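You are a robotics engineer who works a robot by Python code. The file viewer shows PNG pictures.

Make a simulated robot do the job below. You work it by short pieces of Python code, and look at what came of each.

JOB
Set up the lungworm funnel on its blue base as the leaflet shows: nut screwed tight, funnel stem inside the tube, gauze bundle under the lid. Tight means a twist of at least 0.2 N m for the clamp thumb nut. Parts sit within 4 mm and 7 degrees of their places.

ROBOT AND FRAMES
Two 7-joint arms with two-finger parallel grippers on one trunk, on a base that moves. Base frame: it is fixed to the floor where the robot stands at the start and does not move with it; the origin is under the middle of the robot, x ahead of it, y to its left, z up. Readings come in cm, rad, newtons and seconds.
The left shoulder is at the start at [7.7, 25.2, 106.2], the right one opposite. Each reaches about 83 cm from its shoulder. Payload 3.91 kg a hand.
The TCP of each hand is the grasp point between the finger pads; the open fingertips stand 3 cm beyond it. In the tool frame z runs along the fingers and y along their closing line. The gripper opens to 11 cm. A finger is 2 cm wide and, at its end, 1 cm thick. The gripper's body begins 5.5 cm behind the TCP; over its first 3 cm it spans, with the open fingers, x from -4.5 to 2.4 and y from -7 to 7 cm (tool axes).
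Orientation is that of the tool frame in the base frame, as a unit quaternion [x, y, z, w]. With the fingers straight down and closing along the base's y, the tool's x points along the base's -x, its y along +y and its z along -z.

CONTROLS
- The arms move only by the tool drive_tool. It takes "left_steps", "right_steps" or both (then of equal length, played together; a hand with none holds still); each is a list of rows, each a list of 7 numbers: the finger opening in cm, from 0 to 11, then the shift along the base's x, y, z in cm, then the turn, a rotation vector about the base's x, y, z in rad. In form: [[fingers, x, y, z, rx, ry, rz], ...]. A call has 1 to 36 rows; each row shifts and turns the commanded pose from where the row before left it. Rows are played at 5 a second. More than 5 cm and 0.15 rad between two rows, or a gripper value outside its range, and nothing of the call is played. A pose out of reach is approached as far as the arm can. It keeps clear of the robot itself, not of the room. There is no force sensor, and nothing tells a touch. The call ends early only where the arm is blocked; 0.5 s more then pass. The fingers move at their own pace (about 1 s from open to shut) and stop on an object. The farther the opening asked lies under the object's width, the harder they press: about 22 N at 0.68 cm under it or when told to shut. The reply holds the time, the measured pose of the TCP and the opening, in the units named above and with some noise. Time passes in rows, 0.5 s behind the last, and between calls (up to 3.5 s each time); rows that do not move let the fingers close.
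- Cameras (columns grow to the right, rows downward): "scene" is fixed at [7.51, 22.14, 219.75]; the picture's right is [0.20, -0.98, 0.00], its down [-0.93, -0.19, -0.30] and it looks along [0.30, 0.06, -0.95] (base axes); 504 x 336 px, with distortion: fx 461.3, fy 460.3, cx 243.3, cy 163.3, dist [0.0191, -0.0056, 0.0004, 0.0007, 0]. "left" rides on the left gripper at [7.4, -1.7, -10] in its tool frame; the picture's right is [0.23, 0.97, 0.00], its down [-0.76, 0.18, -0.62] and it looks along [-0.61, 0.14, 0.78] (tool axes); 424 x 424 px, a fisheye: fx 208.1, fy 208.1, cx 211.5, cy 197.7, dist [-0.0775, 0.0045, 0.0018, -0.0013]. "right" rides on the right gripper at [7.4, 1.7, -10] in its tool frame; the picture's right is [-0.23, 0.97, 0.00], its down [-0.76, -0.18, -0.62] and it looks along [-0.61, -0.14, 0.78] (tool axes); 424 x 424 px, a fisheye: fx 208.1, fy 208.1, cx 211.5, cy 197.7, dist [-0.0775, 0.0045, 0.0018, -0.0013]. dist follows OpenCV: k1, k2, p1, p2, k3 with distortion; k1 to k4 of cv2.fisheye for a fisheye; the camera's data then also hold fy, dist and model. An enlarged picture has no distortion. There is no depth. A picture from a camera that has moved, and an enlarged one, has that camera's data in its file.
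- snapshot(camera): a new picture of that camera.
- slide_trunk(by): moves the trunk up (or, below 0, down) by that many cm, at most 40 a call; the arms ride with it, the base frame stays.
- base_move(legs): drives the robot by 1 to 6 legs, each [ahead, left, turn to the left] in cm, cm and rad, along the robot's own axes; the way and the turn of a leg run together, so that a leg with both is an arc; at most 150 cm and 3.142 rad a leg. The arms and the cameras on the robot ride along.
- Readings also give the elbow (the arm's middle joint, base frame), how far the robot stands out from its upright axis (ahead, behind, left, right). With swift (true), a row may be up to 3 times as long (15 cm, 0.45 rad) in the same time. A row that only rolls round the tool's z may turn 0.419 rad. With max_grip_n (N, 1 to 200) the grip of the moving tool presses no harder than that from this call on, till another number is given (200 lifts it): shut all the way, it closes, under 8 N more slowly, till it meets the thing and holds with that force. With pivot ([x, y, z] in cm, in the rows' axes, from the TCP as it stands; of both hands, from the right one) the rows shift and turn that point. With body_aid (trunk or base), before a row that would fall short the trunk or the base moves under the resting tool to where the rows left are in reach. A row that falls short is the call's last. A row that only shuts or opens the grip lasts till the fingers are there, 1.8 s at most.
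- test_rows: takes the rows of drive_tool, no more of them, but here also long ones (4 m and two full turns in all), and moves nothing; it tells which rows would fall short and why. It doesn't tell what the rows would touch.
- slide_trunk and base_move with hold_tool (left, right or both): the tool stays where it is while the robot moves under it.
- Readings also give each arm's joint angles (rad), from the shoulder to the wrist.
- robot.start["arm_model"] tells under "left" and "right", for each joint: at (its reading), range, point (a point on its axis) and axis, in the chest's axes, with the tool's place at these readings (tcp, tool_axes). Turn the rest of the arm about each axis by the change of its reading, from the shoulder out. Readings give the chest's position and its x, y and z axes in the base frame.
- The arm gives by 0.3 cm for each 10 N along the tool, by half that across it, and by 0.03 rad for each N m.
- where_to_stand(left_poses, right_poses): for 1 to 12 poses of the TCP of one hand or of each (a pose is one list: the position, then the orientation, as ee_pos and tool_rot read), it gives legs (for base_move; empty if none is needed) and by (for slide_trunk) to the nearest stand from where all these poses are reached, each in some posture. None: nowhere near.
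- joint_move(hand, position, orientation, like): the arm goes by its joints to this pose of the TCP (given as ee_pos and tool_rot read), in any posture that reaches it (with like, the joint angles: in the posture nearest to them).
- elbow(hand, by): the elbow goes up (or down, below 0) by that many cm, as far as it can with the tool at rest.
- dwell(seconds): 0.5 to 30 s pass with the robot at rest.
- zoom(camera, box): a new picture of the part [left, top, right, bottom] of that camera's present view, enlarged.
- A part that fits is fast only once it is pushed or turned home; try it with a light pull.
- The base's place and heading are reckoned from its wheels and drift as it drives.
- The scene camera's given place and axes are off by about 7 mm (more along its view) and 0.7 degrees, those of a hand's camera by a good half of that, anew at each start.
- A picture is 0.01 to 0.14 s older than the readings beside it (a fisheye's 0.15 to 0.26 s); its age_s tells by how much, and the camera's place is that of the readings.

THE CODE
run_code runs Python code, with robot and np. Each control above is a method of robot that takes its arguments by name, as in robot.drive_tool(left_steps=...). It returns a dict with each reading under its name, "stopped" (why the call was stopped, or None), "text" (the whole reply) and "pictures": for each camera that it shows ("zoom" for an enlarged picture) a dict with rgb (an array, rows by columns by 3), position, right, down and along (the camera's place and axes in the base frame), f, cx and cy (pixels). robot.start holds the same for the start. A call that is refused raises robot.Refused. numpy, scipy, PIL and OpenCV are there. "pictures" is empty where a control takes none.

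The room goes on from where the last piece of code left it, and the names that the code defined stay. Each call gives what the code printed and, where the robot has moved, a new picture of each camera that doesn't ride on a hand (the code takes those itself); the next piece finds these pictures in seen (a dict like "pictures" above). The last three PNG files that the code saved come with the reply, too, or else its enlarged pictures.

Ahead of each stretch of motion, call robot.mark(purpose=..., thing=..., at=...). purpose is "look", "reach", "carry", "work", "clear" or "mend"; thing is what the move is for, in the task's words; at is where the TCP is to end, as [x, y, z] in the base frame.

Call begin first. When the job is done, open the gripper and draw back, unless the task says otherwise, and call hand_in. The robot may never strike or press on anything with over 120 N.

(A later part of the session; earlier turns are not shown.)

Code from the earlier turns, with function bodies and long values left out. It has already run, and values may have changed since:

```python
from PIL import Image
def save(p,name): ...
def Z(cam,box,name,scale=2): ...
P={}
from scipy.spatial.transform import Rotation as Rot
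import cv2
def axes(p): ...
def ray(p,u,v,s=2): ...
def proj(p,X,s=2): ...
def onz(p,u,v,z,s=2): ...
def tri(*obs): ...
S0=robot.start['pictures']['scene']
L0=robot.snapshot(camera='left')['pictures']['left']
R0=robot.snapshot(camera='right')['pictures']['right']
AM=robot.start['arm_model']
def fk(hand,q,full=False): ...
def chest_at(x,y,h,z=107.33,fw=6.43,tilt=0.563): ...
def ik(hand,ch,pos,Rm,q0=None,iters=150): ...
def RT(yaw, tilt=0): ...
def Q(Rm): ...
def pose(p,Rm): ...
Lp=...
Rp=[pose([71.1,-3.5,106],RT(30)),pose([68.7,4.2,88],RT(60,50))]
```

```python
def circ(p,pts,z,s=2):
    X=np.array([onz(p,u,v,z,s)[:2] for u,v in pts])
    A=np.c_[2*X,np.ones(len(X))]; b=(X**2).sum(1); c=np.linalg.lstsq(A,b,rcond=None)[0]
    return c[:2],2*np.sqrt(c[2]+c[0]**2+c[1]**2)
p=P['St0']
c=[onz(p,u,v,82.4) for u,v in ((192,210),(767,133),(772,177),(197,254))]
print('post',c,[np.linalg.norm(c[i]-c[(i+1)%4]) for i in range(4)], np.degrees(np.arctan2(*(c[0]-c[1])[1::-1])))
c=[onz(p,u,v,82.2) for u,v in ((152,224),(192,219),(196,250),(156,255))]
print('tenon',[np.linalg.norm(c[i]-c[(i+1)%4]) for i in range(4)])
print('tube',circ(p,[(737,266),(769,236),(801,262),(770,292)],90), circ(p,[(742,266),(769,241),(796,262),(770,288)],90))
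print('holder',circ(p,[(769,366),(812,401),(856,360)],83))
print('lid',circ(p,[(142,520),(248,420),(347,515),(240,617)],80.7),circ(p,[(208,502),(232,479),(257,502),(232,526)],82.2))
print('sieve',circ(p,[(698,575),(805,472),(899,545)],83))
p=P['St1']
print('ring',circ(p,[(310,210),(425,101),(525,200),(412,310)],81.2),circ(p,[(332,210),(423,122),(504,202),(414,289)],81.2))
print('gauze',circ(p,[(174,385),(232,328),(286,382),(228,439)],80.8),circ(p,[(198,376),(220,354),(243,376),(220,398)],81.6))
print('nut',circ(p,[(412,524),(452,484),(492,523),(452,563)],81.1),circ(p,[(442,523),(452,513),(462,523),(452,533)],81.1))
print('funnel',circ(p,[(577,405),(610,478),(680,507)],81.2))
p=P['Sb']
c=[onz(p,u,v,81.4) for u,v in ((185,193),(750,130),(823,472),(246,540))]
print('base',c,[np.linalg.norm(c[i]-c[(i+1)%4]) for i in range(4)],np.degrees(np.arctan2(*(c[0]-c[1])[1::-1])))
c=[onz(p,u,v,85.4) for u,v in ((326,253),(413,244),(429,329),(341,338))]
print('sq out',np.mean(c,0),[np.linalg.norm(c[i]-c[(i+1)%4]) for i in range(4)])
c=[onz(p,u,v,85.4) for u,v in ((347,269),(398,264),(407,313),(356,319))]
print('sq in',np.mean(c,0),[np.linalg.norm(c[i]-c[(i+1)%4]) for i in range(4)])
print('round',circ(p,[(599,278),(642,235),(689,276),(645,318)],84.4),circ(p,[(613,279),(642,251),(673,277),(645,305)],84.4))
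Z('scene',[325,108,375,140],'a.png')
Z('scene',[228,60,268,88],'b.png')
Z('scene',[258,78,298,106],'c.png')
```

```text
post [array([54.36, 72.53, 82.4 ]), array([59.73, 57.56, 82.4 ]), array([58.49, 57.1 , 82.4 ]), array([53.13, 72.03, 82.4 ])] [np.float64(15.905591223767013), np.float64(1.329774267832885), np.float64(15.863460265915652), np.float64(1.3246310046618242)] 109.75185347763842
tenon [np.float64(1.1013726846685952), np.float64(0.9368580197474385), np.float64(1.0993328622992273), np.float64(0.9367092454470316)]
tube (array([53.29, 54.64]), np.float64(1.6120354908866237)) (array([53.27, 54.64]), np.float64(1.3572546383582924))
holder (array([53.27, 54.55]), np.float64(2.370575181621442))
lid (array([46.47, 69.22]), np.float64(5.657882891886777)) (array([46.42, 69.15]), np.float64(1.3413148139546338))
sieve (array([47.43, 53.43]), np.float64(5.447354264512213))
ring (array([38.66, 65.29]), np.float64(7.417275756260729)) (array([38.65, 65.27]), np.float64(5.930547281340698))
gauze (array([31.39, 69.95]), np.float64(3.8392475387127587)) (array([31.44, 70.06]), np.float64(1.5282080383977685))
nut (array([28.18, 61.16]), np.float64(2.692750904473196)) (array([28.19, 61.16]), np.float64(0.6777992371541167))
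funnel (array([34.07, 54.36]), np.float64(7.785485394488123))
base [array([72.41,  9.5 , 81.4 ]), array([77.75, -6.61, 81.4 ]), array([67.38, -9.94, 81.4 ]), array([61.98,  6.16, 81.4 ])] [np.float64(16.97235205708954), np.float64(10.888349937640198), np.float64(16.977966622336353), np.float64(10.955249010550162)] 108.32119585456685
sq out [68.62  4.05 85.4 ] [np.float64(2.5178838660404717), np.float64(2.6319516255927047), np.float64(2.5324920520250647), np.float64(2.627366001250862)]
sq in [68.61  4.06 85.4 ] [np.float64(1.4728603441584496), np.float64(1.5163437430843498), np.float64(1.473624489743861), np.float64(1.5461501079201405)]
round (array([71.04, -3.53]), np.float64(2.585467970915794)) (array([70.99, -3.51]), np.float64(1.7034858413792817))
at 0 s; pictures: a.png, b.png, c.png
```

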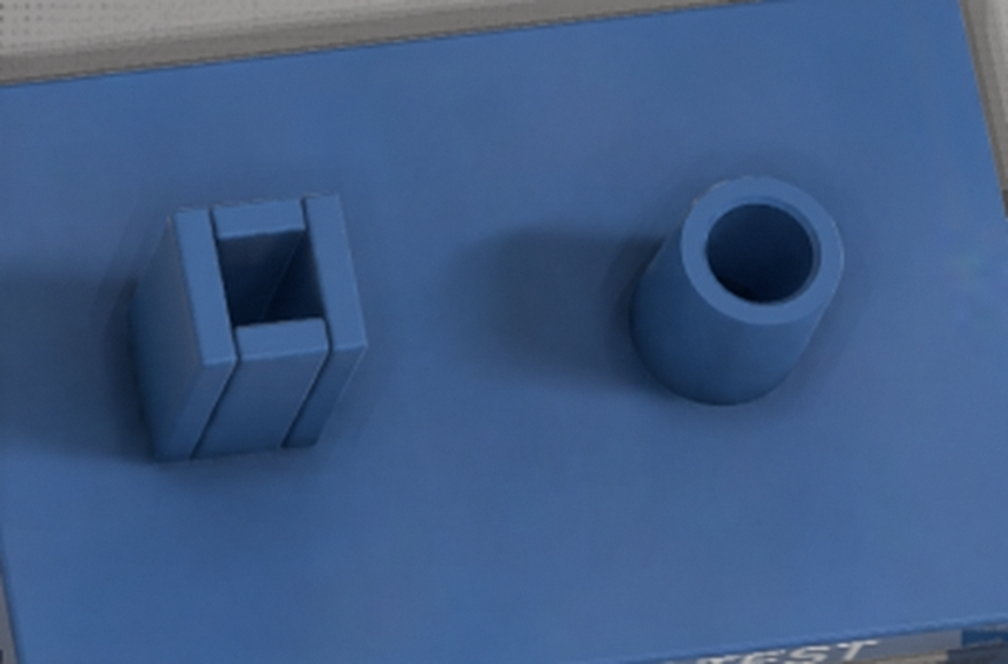

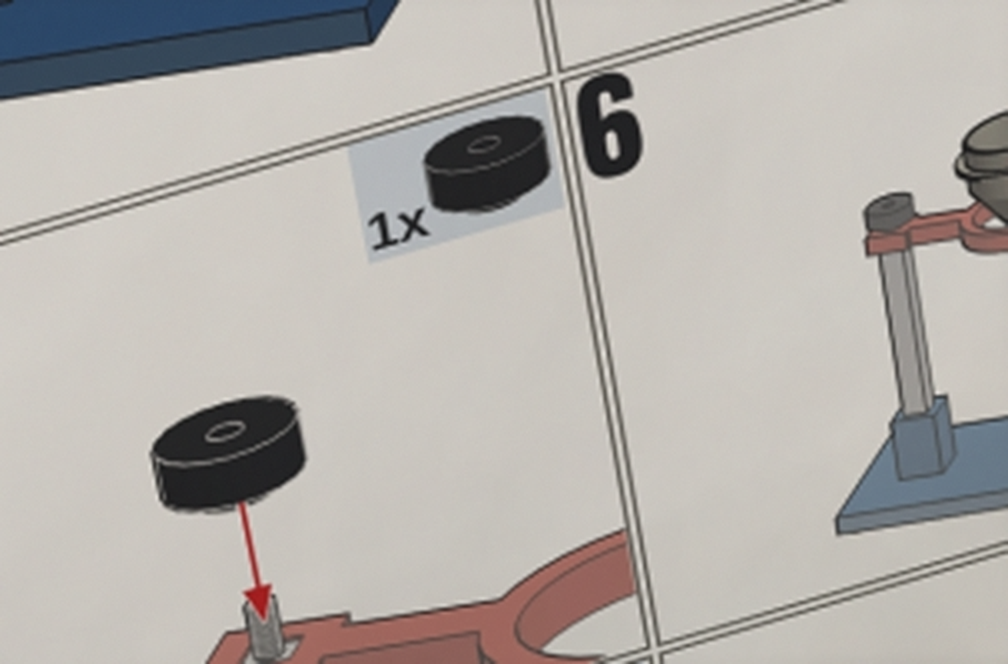

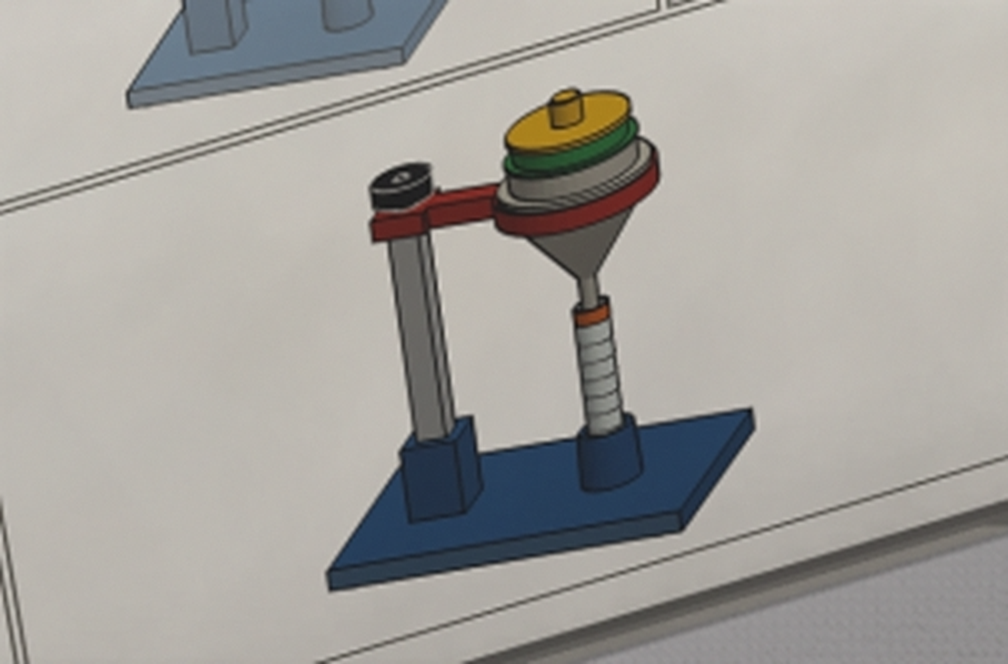

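```python
def best_ik(hand,ch,pos,Rm,n=12,seed=0):
    rng=np.random.default_rng(seed); m=AM[hand]; lo,hi=np.array(m['range']).T; out=[]
    for k in range(n):
        q0=np.array(m['at'])+(rng.normal(size=7)*0.7 if k else 0); q0=np.clip(q0,lo+.05,hi-.05)
        q,e=ik(hand,ch,pos,Rm,q0,60)
        if e<0.05:
            el=ch[0]+ch[1]@fk(hand,q,True)[2][3]
            out.append((np.minimum(q-lo,hi-q).min(),q,el))
    out.sort(key=lambda a:-a[0]); return out
keys=dict(postA=([55.3,68,83.6],RT(109.75,-30)),postA0=([55.3,68,83.6],RT(109.75,0)),postB=([55.3,68,83.6],RT(-70.25,30)),
 placeA=([68,6,98],RT(-71.7,60)),placeA0=([68,6,98],RT(-71.7,90)),placeB=([68,6,98],RT(108.3,-60)),
 tubeP=([53.3,54.6,90],RT(60)),tubeI=([71,-3.5,96],RT(-40)),ringP=([40.3,60.5,83.4],RT(108)),ringI=([69.5,1.5,103],RT(-71.7)),
 nutP=([28.2,61.2,83.4],RT(70)),gauze=([31.4,70,84],RT(70)),lidI=([71,-3.5,107],RT(-40)))
for st in ((22,0,0),(22,3,0.15),(24,0,0.1)):
    ch=chest_at(*st); print('stand',st)
    for k,(p,Rm) in keys.items():
        o=best_ik('left',ch,p,Rm,6)
        print(' ',k,(round(o[0][0],2),o[0][1],o[0][2].round(0)) if o else None)
```

```text
stand (22, 0, 0)
  postA (np.float64(0.56), array([ 1.69,  1.73, -1.45,  1.2 ,  2.27, -1.44,  1.26]), array([ 28.,  59., 108.]))
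  postA0 (np.float64(0.65), array([ 1.69,  1.79, -1.35,  1.57,  1.66, -1.36,  1.7 ]), array([ 27.,  59., 109.]))
  postB (np.float64(0.55), array([ 1.83,  1.73, -1.55,  1.2 ,  2.24, -1.46, -1.87]), array([ 28.,  59., 107.]))
  placeA (np.float64(0.26), array([ 1.72,  0.86, -1.05,  2.25,  1.42, -0.84,  0.07]), array([52., 49., 98.]))
  placeA0 (np.float64(0.26), array([ 1.57,  0.98, -1.21,  2.25,  1.75, -0.11, -0.49]), array([48., 52., 96.]))
  placeB (np.float64(0.12), array([ 2.85,  0.74, -2.37,  2.25,  2.45, -0.02,  2.52]), array([ 51.,  46., 122.]))
  tubeP (np.float64(0.42), array([ 1.69,  1.92, -1.16,  2.09,  1.69, -1.49,  1.24]), array([ 23.,  58., 111.]))
  tubeI (np.float64(0.44), array([ 2.52,  0.09, -1.79,  1.5 ,  1.97, -1.42,  0.64]), array([ 61.,  26., 118.]))
  ringP (np.float64(0.29), array([ 2.03,  2.27, -1.66,  2.12,  1.54, -1.39,  1.73]), array([ 11.,  53., 108.]))
  ringI (np.float64(0.37), array([ 2.6 ,  0.25, -1.68,  1.61,  2.02, -1.57,  0.09]), array([ 60.,  31., 121.]))
  nutP (np.float64(0.03), array([ 1.32,  2.53, -1.7 ,  2.14,  1.92, -0.73,  0.62]), array([ 12.,  47., 125.]))
  gauze (np.float64(0.18), array([ 2.09,  2.39, -1.67,  1.8 ,  1.57, -1.44,  0.63]), array([  8.,  50., 107.]))
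  lidI (np.float64(0.3), array([ 2.67,  0.07, -1.69,  1.34,  2.11, -1.62,  0.56]), array([ 59.,  25., 123.]))
stand (22, 3, 0.15)
  postA (np.float64(0.58), array([ 2.27,  1.54, -1.91,  1.31,  2.16, -1.42,  1.44]), array([ 25.,  63., 106.]))
  postA0 (np.float64(0.55), array([ 2.41,  1.54, -1.96,  1.62,  1.57, -1.45,  1.84]), array([ 25.,  63., 106.]))
  postB (np.float64(0.58), array([ 2.31,  1.54, -1.95,  1.31,  2.16, -1.42, -1.7 ]), array([ 25.,  63., 106.]))
  placeA (np.float64(0.43), array([ 1.8 ,  0.56, -1.16,  2.09,  1.38, -0.86,  0.05]), array([52., 49., 98.]))
  placeA0 (np.float64(0.41), array([ 1.93,  0.7 , -1.6 ,  2.1 ,  1.49,  0.06, -0.14]), array([ 50.,  52., 101.]))
  placeB (np.float64(0.25), array([ 2.7 ,  0.48, -2.17,  2.09,  2.61, -0.04,  2.41]), array([ 51.,  46., 121.]))
  tubeP (np.float64(0.37), array([ 1.65,  1.59, -1.  ,  2.1 ,  1.62, -1.64,  1.41]), array([ 24.,  63., 107.]))
  tubeI (np.float64(0.2), array([ 2.34, -0.2 , -1.56,  1.2 ,  1.77, -1.62,  0.56]), array([ 59.,  25., 113.]))
  ringP (np.float64(0.31), array([ 2.11,  2.03, -1.69,  2.2 ,  1.5 , -1.45,  1.92]), array([ 10.,  58., 106.]))
  ringI (np.float64(0.36), array([ 2.56, -0.04, -1.62,  1.34,  2.  , -1.6 , -0.02]), array([ 57.,  30., 120.]))
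  nutP (np.float64(0.15), array([ 2.08,  2.42, -1.7 ,  2.29,  1.5 , -1.42,  0.94]), array([ -0.,  50., 107.]))
  gauze (np.float64(0.36), array([ 1.98,  2.21, -1.62,  1.95,  1.59, -1.38,  0.81]), array([  5.,  55., 109.]))
  lidI (np.float64(0.15), array([ 2.64, -0.25, -1.64,  1.01,  2.09, -1.67,  0.42]), array([ 55.,  23., 121.]))
stand (24, 0, 0.1)
  postA (np.float64(0.54), array([ 1.59,  1.63, -1.28,  1.22,  2.2 , -1.46,  1.31]), array([ 27.,  60., 107.]))
  postA0 (np.float64(0.6), array([ 1.63,  1.68, -1.23,  1.58,  1.62, -1.41,  1.73]), array([ 26.,  59., 107.]))
  postB (np.float64(0.54), array([ 1.68,  1.63, -1.35,  1.22,  2.2 , -1.47, -1.83]), array([ 27.,  60., 106.]))
  placeA (np.float64(0.28), array([ 1.75,  0.74, -1.09,  2.23,  1.4 , -0.86,  0.07]), array([52., 49., 98.]))
  placeA0 (np.float64(0.28), array([ 1.64,  0.86, -1.29,  2.23,  1.67, -0.12, -0.41]), array([48., 52., 96.]))
  placeB (np.float64(0.18), array([ 2.78,  0.64, -2.27,  2.23,  2.53, -0.02,  2.45]), array([ 51.,  46., 122.]))
  tubeP (np.float64(0.41), array([ 1.64,  1.79, -1.07,  2.1 ,  1.67, -1.53,  1.28]), array([ 23.,  59., 110.]))
  tubeI (np.float64(0.39), array([ 2.35, -0.01, -1.56,  1.46,  1.78, -1.6 ,  0.68]), array([ 62.,  26., 113.]))
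  ringP (np.float64(0.38), array([ 2.04,  2.16, -1.65,  2.14,  1.53, -1.41,  1.76]), array([ 11.,  54., 107.]))
  ringI (np.float64(0.38), array([ 2.59,  0.13, -1.64,  1.57,  2.02, -1.57,  0.07]), array([ 59.,  31., 121.]))
  nutP (np.float64(0.05), array([ 2.08,  2.52, -1.69,  2.17,  1.52, -1.42,  0.77]), array([  2.,  45., 107.]))
  gauze (np.float64(0.28), array([ 2.11,  2.29, -1.66,  1.82,  1.56, -1.46,  0.66]), array([  7.,  51., 106.]))
  lidI (np.float64(0.3), array([ 2.67, -0.05, -1.65,  1.3 ,  2.11, -1.62,  0.54]), array([ 58.,  25., 123.]))
at 0 s; pictures: none, as the robot has not moved
```

```python
def sim_pose(hand,ch,pos,Rm,q0,zel=None):
    # IK, then slide in the null space toward the widest joint margins
    m=AM[hand]; lo,hi=np.array(m['range']).T; mid=(lo+hi)/2; half=(hi-lo)/2
    q,e=ik(hand,ch,pos,Rm,q0,80)
    if e>0.05: return None
    for _ in range(25):
        T,Rt,pts,axs=fk(hand,q,True); J=np.vstack([np.cross(axs,T-pts).T/30,axs.T])
        n=np.linalg.svd(J)[2][-1]; g=((q-mid)/half)**5/half
        s=-np.clip(n@g*1.0,-0.08,0.08)
        q2,e=ik(hand,ch,pos,Rm,q+n*s,20)
        if e>0.05: break
        q=q2
    return np.minimum(q-lo,hi-q).min(),q,ch[0]+ch[1]@fk(hand,q,True)[2][3]
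keys.pop('placeB');keys.pop('postB')
for st in ((18,0,0.05),(18,0,0.15),(16,0,0.1),(18,-3,0.15),(18,3,0.05)):
    ch=chest_at(*st); print('stand',st); s=''
    for k,(p,Rm) in keys.items():
        o=sim_pose('left',ch,p,Rm,np.array([2,1.2,-1.5,1.8,1.8,-1.4,0.8]))
        s+=f"{k}:{o[0]:.2f}(j4 {o[1][3]:.1f},el{o[2][2]:.0f}) " if o else k+':None '
    print(s)
```

```text
stand (18, 0, 0.05)
postA:0.49(j4 1.1,el105) postA0:0.55(j4 1.4,el106) placeA:0.46(j4 2.1,el98) placeA0:0.45(j4 2.1,el102) tubeP:0.42(j4 2.0,el108) tubeI:0.39(j4 1.3,el113) ringP:0.45(j4 2.1,el115) ringI:0.31(j4 1.4,el117) nutP:0.16(j4 2.2,el119) gauze:0.35(j4 1.8,el115) lidI:0.24(j4 1.1,el119) 
stand (18, 0, 0.15)
postA:0.44(j4 1.0,el103) postA0:0.49(j4 1.4,el104) placeA:0.56(j4 2.0,el98) placeA0:0.56(j4 2.0,el86) tubeP:0.34(j4 1.9,el106) tubeI:0.23(j4 1.1,el113) ringP:0.48(j4 2.0,el112) ringI:0.31(j4 1.2,el117) nutP:0.31(j4 2.2,el117) gauze:0.49(j4 1.8,el114) lidI:0.17(j4 0.9,el119) 
stand (16, 0, 0.1)
postA:0.43(j4 1.0,el103) postA0:0.50(j4 1.3,el105) placeA:0.59(j4 1.9,el98) placeA0:0.58(j4 1.9,el86) tubeP:0.34(j4 1.9,el106) tubeI:0.27(j4 1.1,el112) ringP:0.50(j4 2.0,el113) ringI:0.30(j4 1.2,el117) nutP:0.29(j4 2.1,el117) gauze:0.47(j4 1.8,el114) lidI:0.20(j4 0.8,el118) 
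stand (18, -3, 0.15)
postA:0.35(j4 0.8,el103) postA0:0.49(j4 1.2,el104) placeA:0.55(j4 2.0,el97) placeA0:0.55(j4 2.0,el85) tubeP:0.34(j4 1.8,el106) tubeI:0.33(j4 1.2,el113) ringP:0.58(j4 1.9,el112) ringI:0.31(j4 1.3,el117) nutP:0.34(j4 2.0,el116) gauze:0.54(j4 1.7,el113) lidI:0.24(j4 1.0,el119) 
stand (18, 3, 0.05)
postA:0.58(j4 1.2,el106) postA0:0.56(j4 1.6,el106) placeA:0.47(j4 2.0,el98) placeA0:0.46(j4 2.1,el101) tubeP:0.41(j4 2.0,el108) tubeI:0.30(j4 1.1,el113) ringP:0.35(j4 2.2,el115) ringI:0.31(j4 1.3,el117) nutP:0.13(j4 2.3,el120) gauze:0.31(j4 1.9,el116) lidI:0.23(j4 0.9,el119)
at 0 s; pictures: none, as the robot has not moved
```

```python
P['Sc']=Z('scene',[345,0,504,170],'a.png')
P['Rc']=Z('right',[120,110,260,250],'b.png')
P['Lc']=Z('left',[0,170,110,300],'c.png')
```

```text
at 0 s; pictures: a.png, b.png, c.png
```

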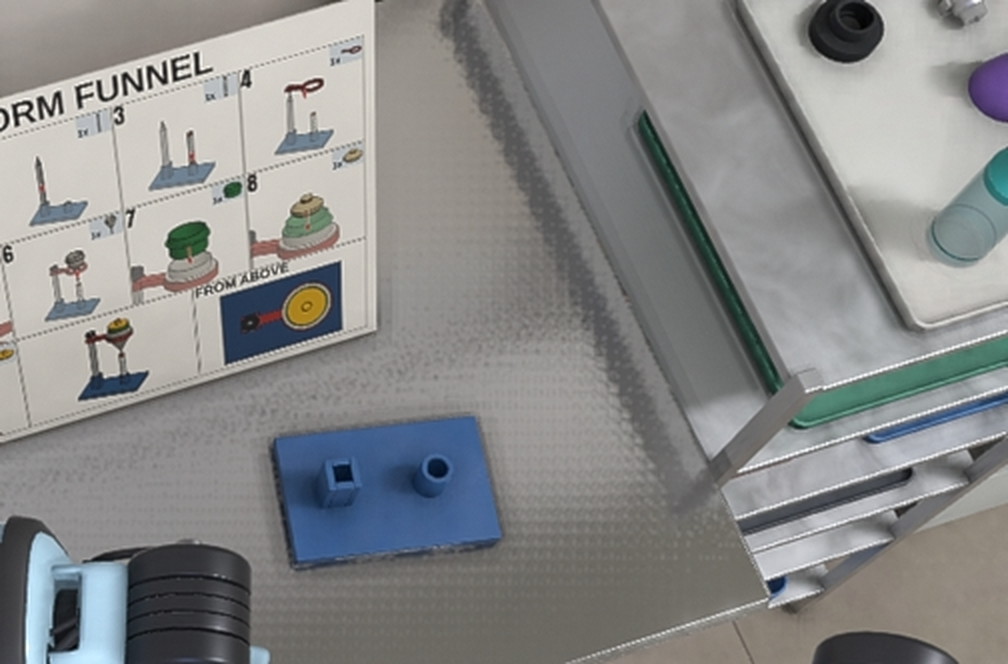

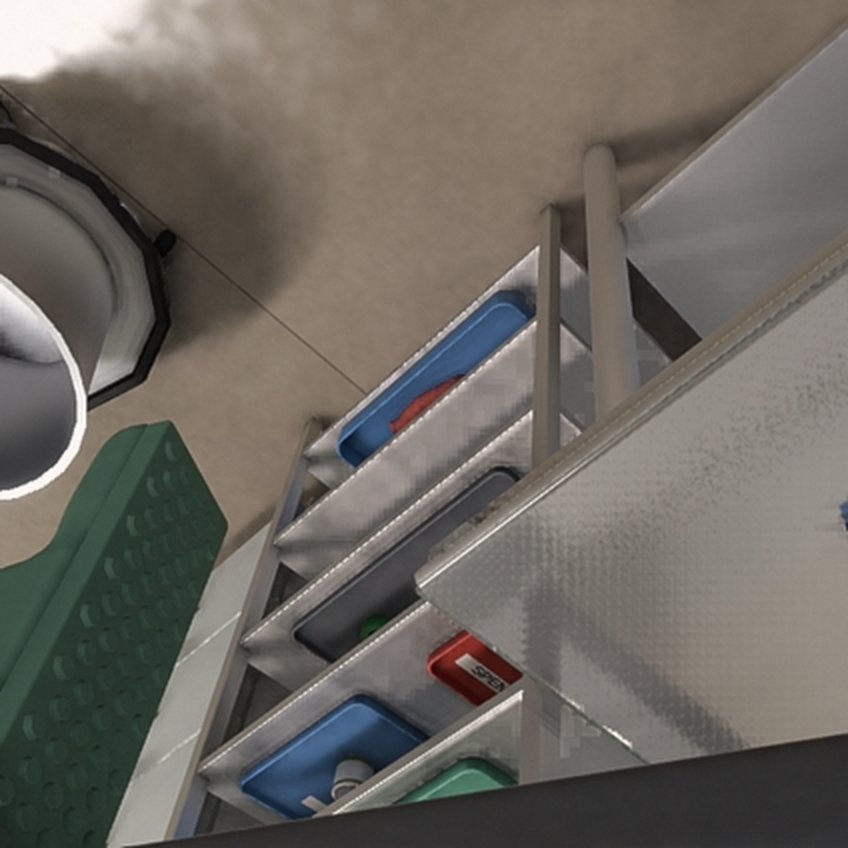

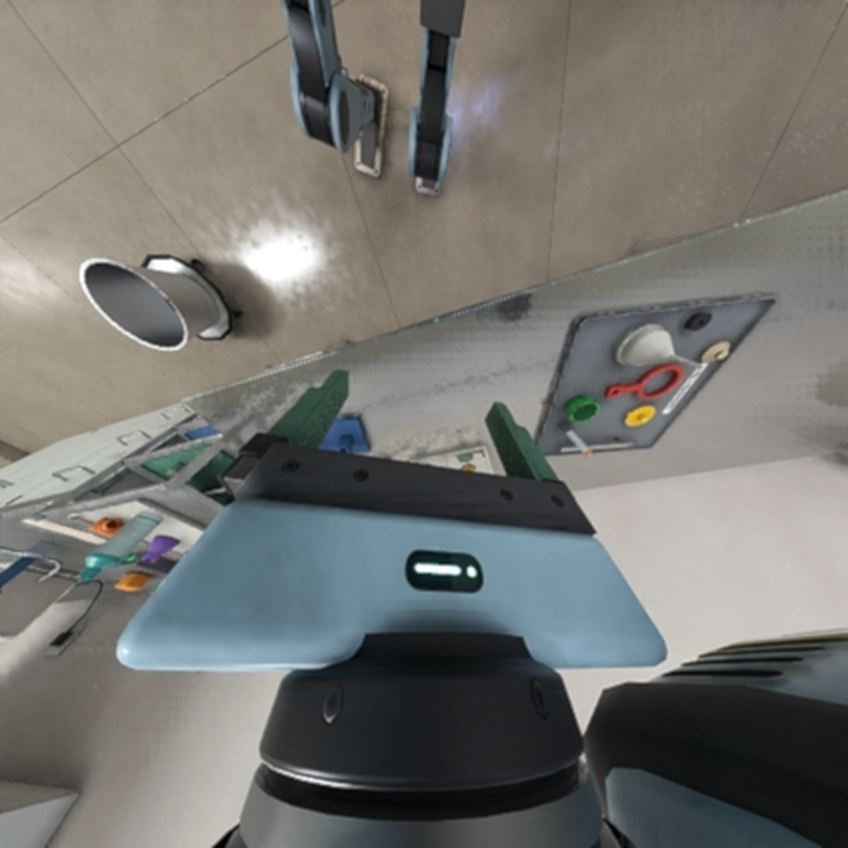

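```python
f=onz(P['Rc'],550,207,0); print('foot',f, 'table corner',onz(P['Rc'],418,588,80),onz(P['Sc'],768,600,80))
for z in (90,100,105,110): print(z,onz(P['Sc'],805,378,z))
print('bucket',onz(R0,235,300,0),onz(R0,210,335,40))
P['Sb2']=Z('scene',[318,103,384,148],'a.png')
P['St2']=Z('scene',[105,112,180,161],'b.png')
```

```text
foot [ 78.44 -28.82   0.  ] table corner [ 66.9  -32.16  80.  ] [ 66.87 -32.32  80.  ]
90 [ 81.87 -30.03  90.  ]
100 [ 76.14 -26.01 100.  ]
105 [ 73.27 -24.   105.  ]
110 [ 70.41 -21.99 110.  ]
bucket [ 70.58 -93.18   0.  ] [ 64.79 -79.94  40.  ]
at 0 s; pictures: a.png, b.png
```

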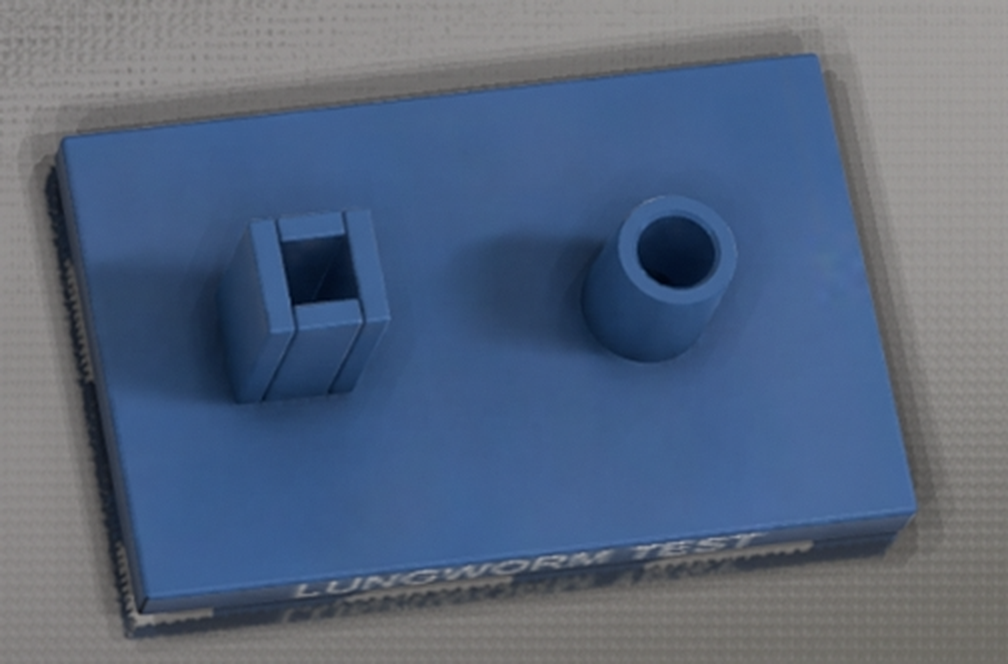

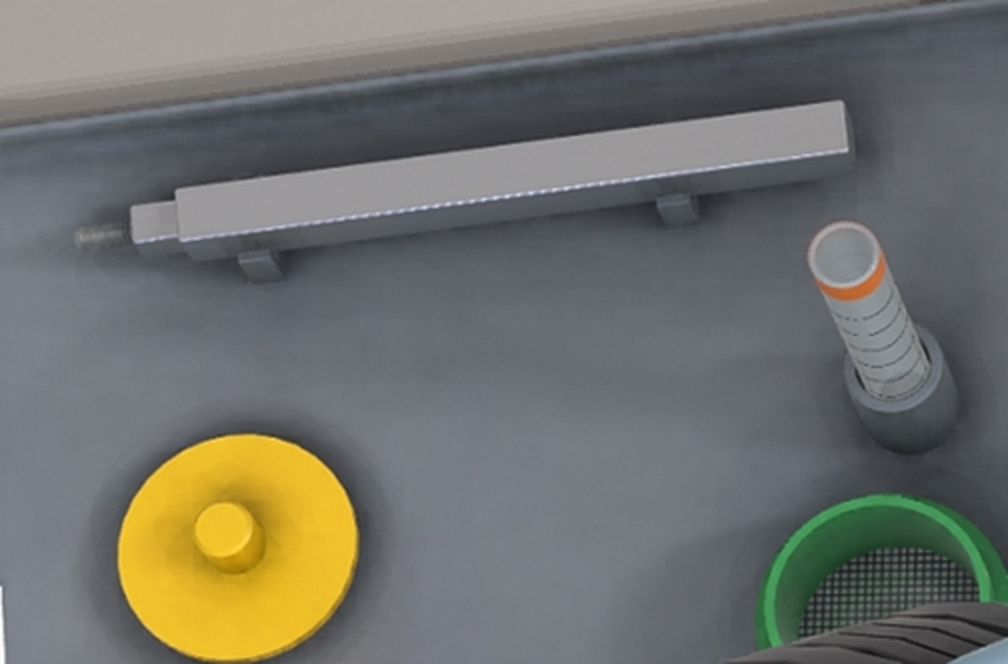

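```python
robot.mark(purpose='reach',thing='post',at=[57,18.5,107.4])
r=robot.base_move(legs=[[18.8,-2.8,0.107]]); print(r['text'])
ST=r
def snap(c,name=None):
    r=robot.snapshot(camera=c); p=dict(r['pictures'][c]); p['rd']={k:v for k,v in r.items() if k not in('pictures','text')}
    if name: Image.fromarray(np.asarray(p['rgb']).astype(np.uint8)).resize((p['rgb'].shape[1]*2,p['rgb'].shape[0]*2),Image.LANCZOS).save(name)
    return p
L1=snap('left','a.png'); R1=snap('right','b.png'); print(L1['rd'])
```

```text
clock: 1.9
left_ee_pos: [56.51, 18.82, 107.43]
left_tool_rot: [-0.052, 0.999, 0.0, -0.001]
left_opening: 11.0
left_joint angles: [2.44, 0.705, -1.271, 2.026, 2.023, -1.895, 1.435]
left_elbow: [47.03, 46.04, 115.2]
right_ee_pos: [59.64, -15.33, 113.1]
right_tool_rot: [-0.051, 0.999, 0.0, 0.0]
right_opening: 11.0
right_joint angles: [2.527, 0.686, -1.203, 1.918, -1.026, 2.011, -1.726]
right_elbow: [55.74, -42.33, 117.88]
trunk travel left (down, up): [-32.5, 18.9]
robot x, y, heading: [18.36, -1.74, 0.099]
stands out: [44.7, 31.1, 51.7, 51.4]
chest position: [24.47, -1.09, 107.27]
chest axes: [[0.8408, 0.0874, -0.5343], [-0.1034, 0.9946, 0.0001], [0.5314, 0.0552, 0.8453]]
{'stopped': None, 'taken': ''}
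at 2 s; pictures: scene, a.png, b.png
```

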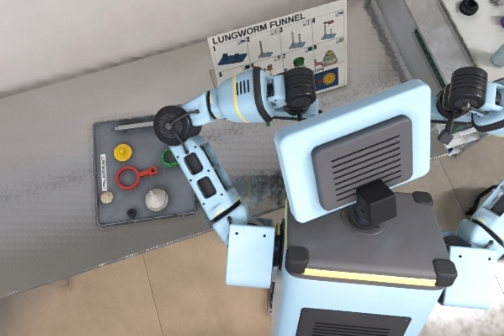

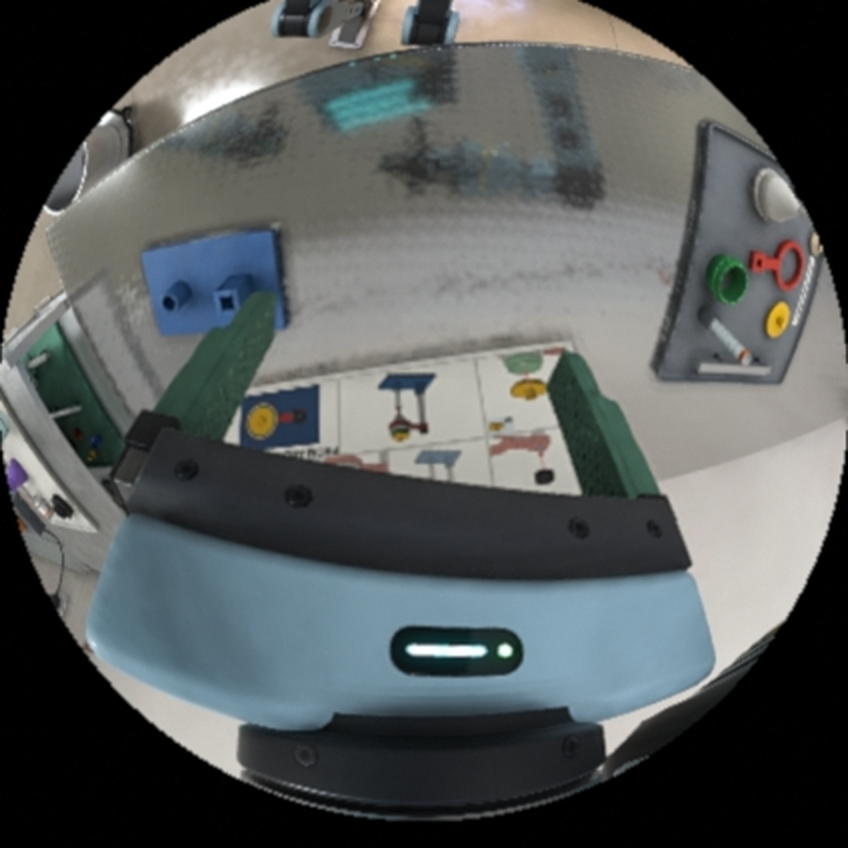

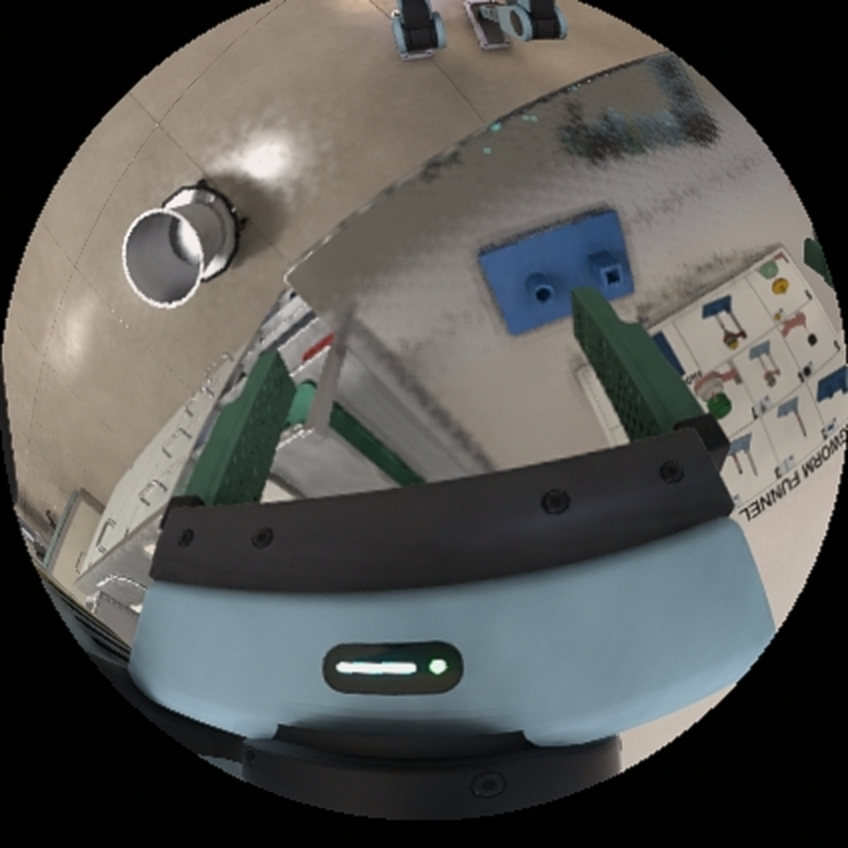

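```python
r=robot.dwell(seconds=0.5); print(r['text']); ST=r
P['L1b']=Z('left',[65,102,150,178],'a.png')
P['R1b']=Z('right',[235,95,322,175],'b.png')
P['St3']=Z('scene',[108,145,190,222],'c.png')
for k in ('L1b','R1b'): print({a:(v if a!='rgb' else v.shape) for a,v in P[k].items()})
print(L1['position'],R1['position'])
```

```text
clock: 2.4
left_ee_pos: [56.48, 18.83, 107.46]
left_tool_rot: [-0.052, 0.999, -0.001, -0.001]
left_opening: 11.0
left_joint angles: [2.44, 0.705, -1.271, 2.026, 2.023, -1.895, 1.435]
left_elbow: [47.04, 46.09, 115.51]
right_ee_pos: [59.61, -15.33, 113.13]
right_tool_rot: [-0.051, 0.999, 0.0, 0.0]
right_opening: 11.0
right_joint angles: [2.527, 0.686, -1.203, 1.918, -1.025, 2.011, -1.726]
right_elbow: [55.72, -42.44, 117.84]
trunk travel left (down, up): [-32.5, 18.9]
robot x, y, heading: [18.4, -1.74, 0.099]
stands out: [44.7, 31.1, 51.7, 51.4]
chest position: [24.45, -1.09, 107.27]
chest axes: [[0.8411, 0.0875, -0.5337], [-0.1035, 0.9946, 0.0], [0.5308, 0.0552, 0.8457]]
{'position': array([ 49.42,  16.26, 117.46]), 'right': array([-0.33,  0.94, -0.  ]), 'down': array([0.74, 0.26, 0.62]), 'along': array([ 0.59,  0.2 , -0.78]), 'f': 578.8, 'cx': 601.9, 'cy': 437.0, 'age_s': 0.202, 'rgb': (424, 424, 3)}
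{'position': array([ 52.03, -14.24, 123.34]), 'right': array([ 0.13,  0.99, -0.  ]), 'down': array([ 0.78, -0.1 ,  0.62]), 'along': array([ 0.62, -0.08, -0.78]), 'f': 733.1, 'cx': -83.7, 'cy': 488.0, 'age_s': 0.252, 'rgb': (424, 424, 3)}
[ 49.46  16.26 117.44] [ 52.06 -14.24 123.31]
at 2 s; pictures: scene, a.png, b.png, c.png
```

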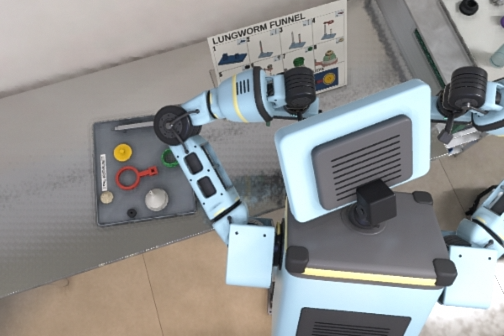

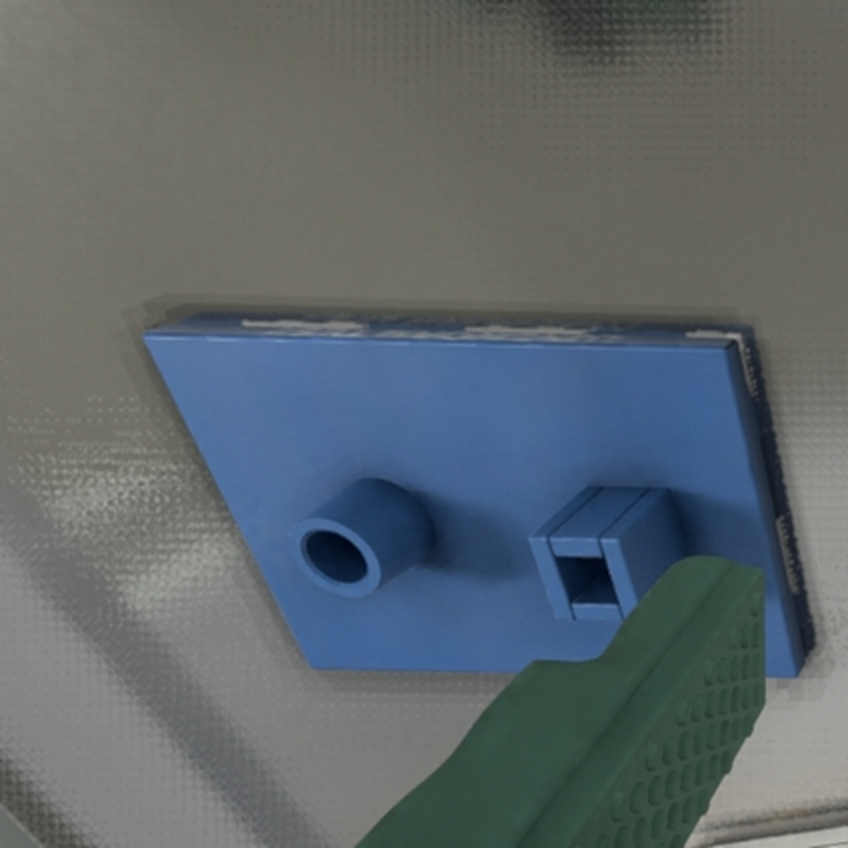

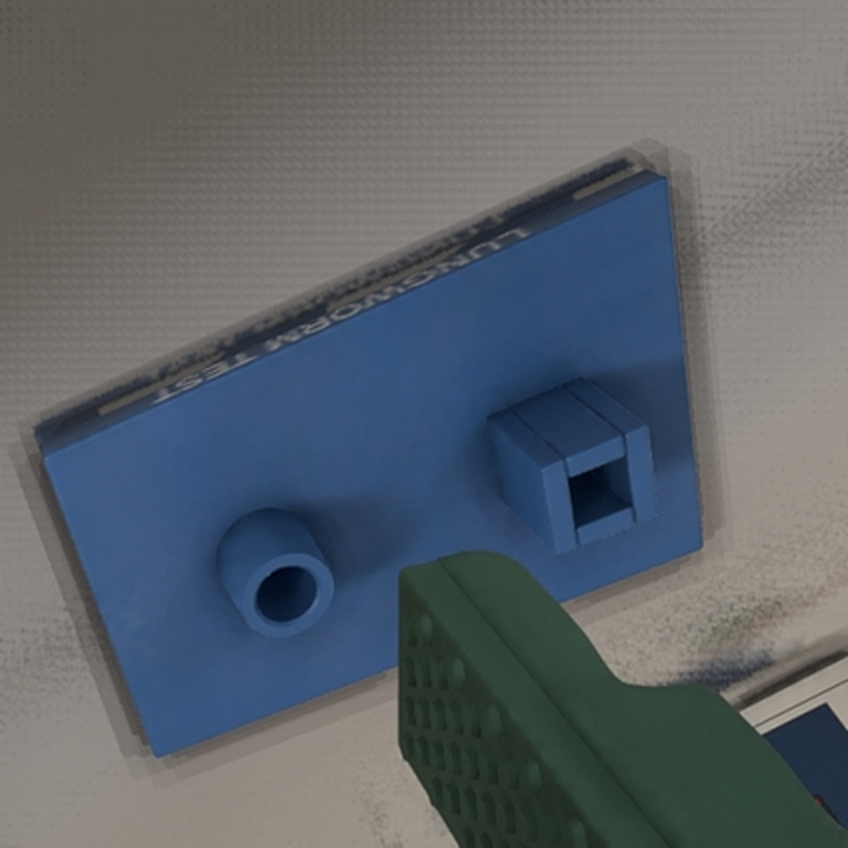

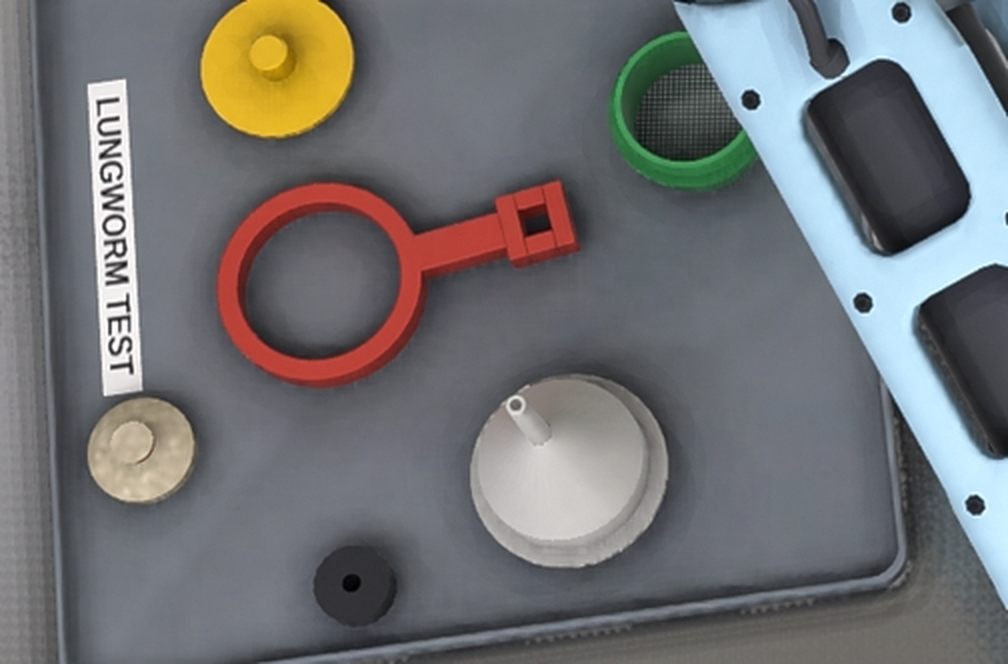

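```python
P['L1t']=Z('left',[345,145,400,195],'a.png')
P['L1u']=Z('left',[362,110,412,160],'b.png')
P['L1f']=Z('left',[105,135,305,255],'c.png')
```

```text
at 2 s; pictures: a.png, b.png, c.png
```

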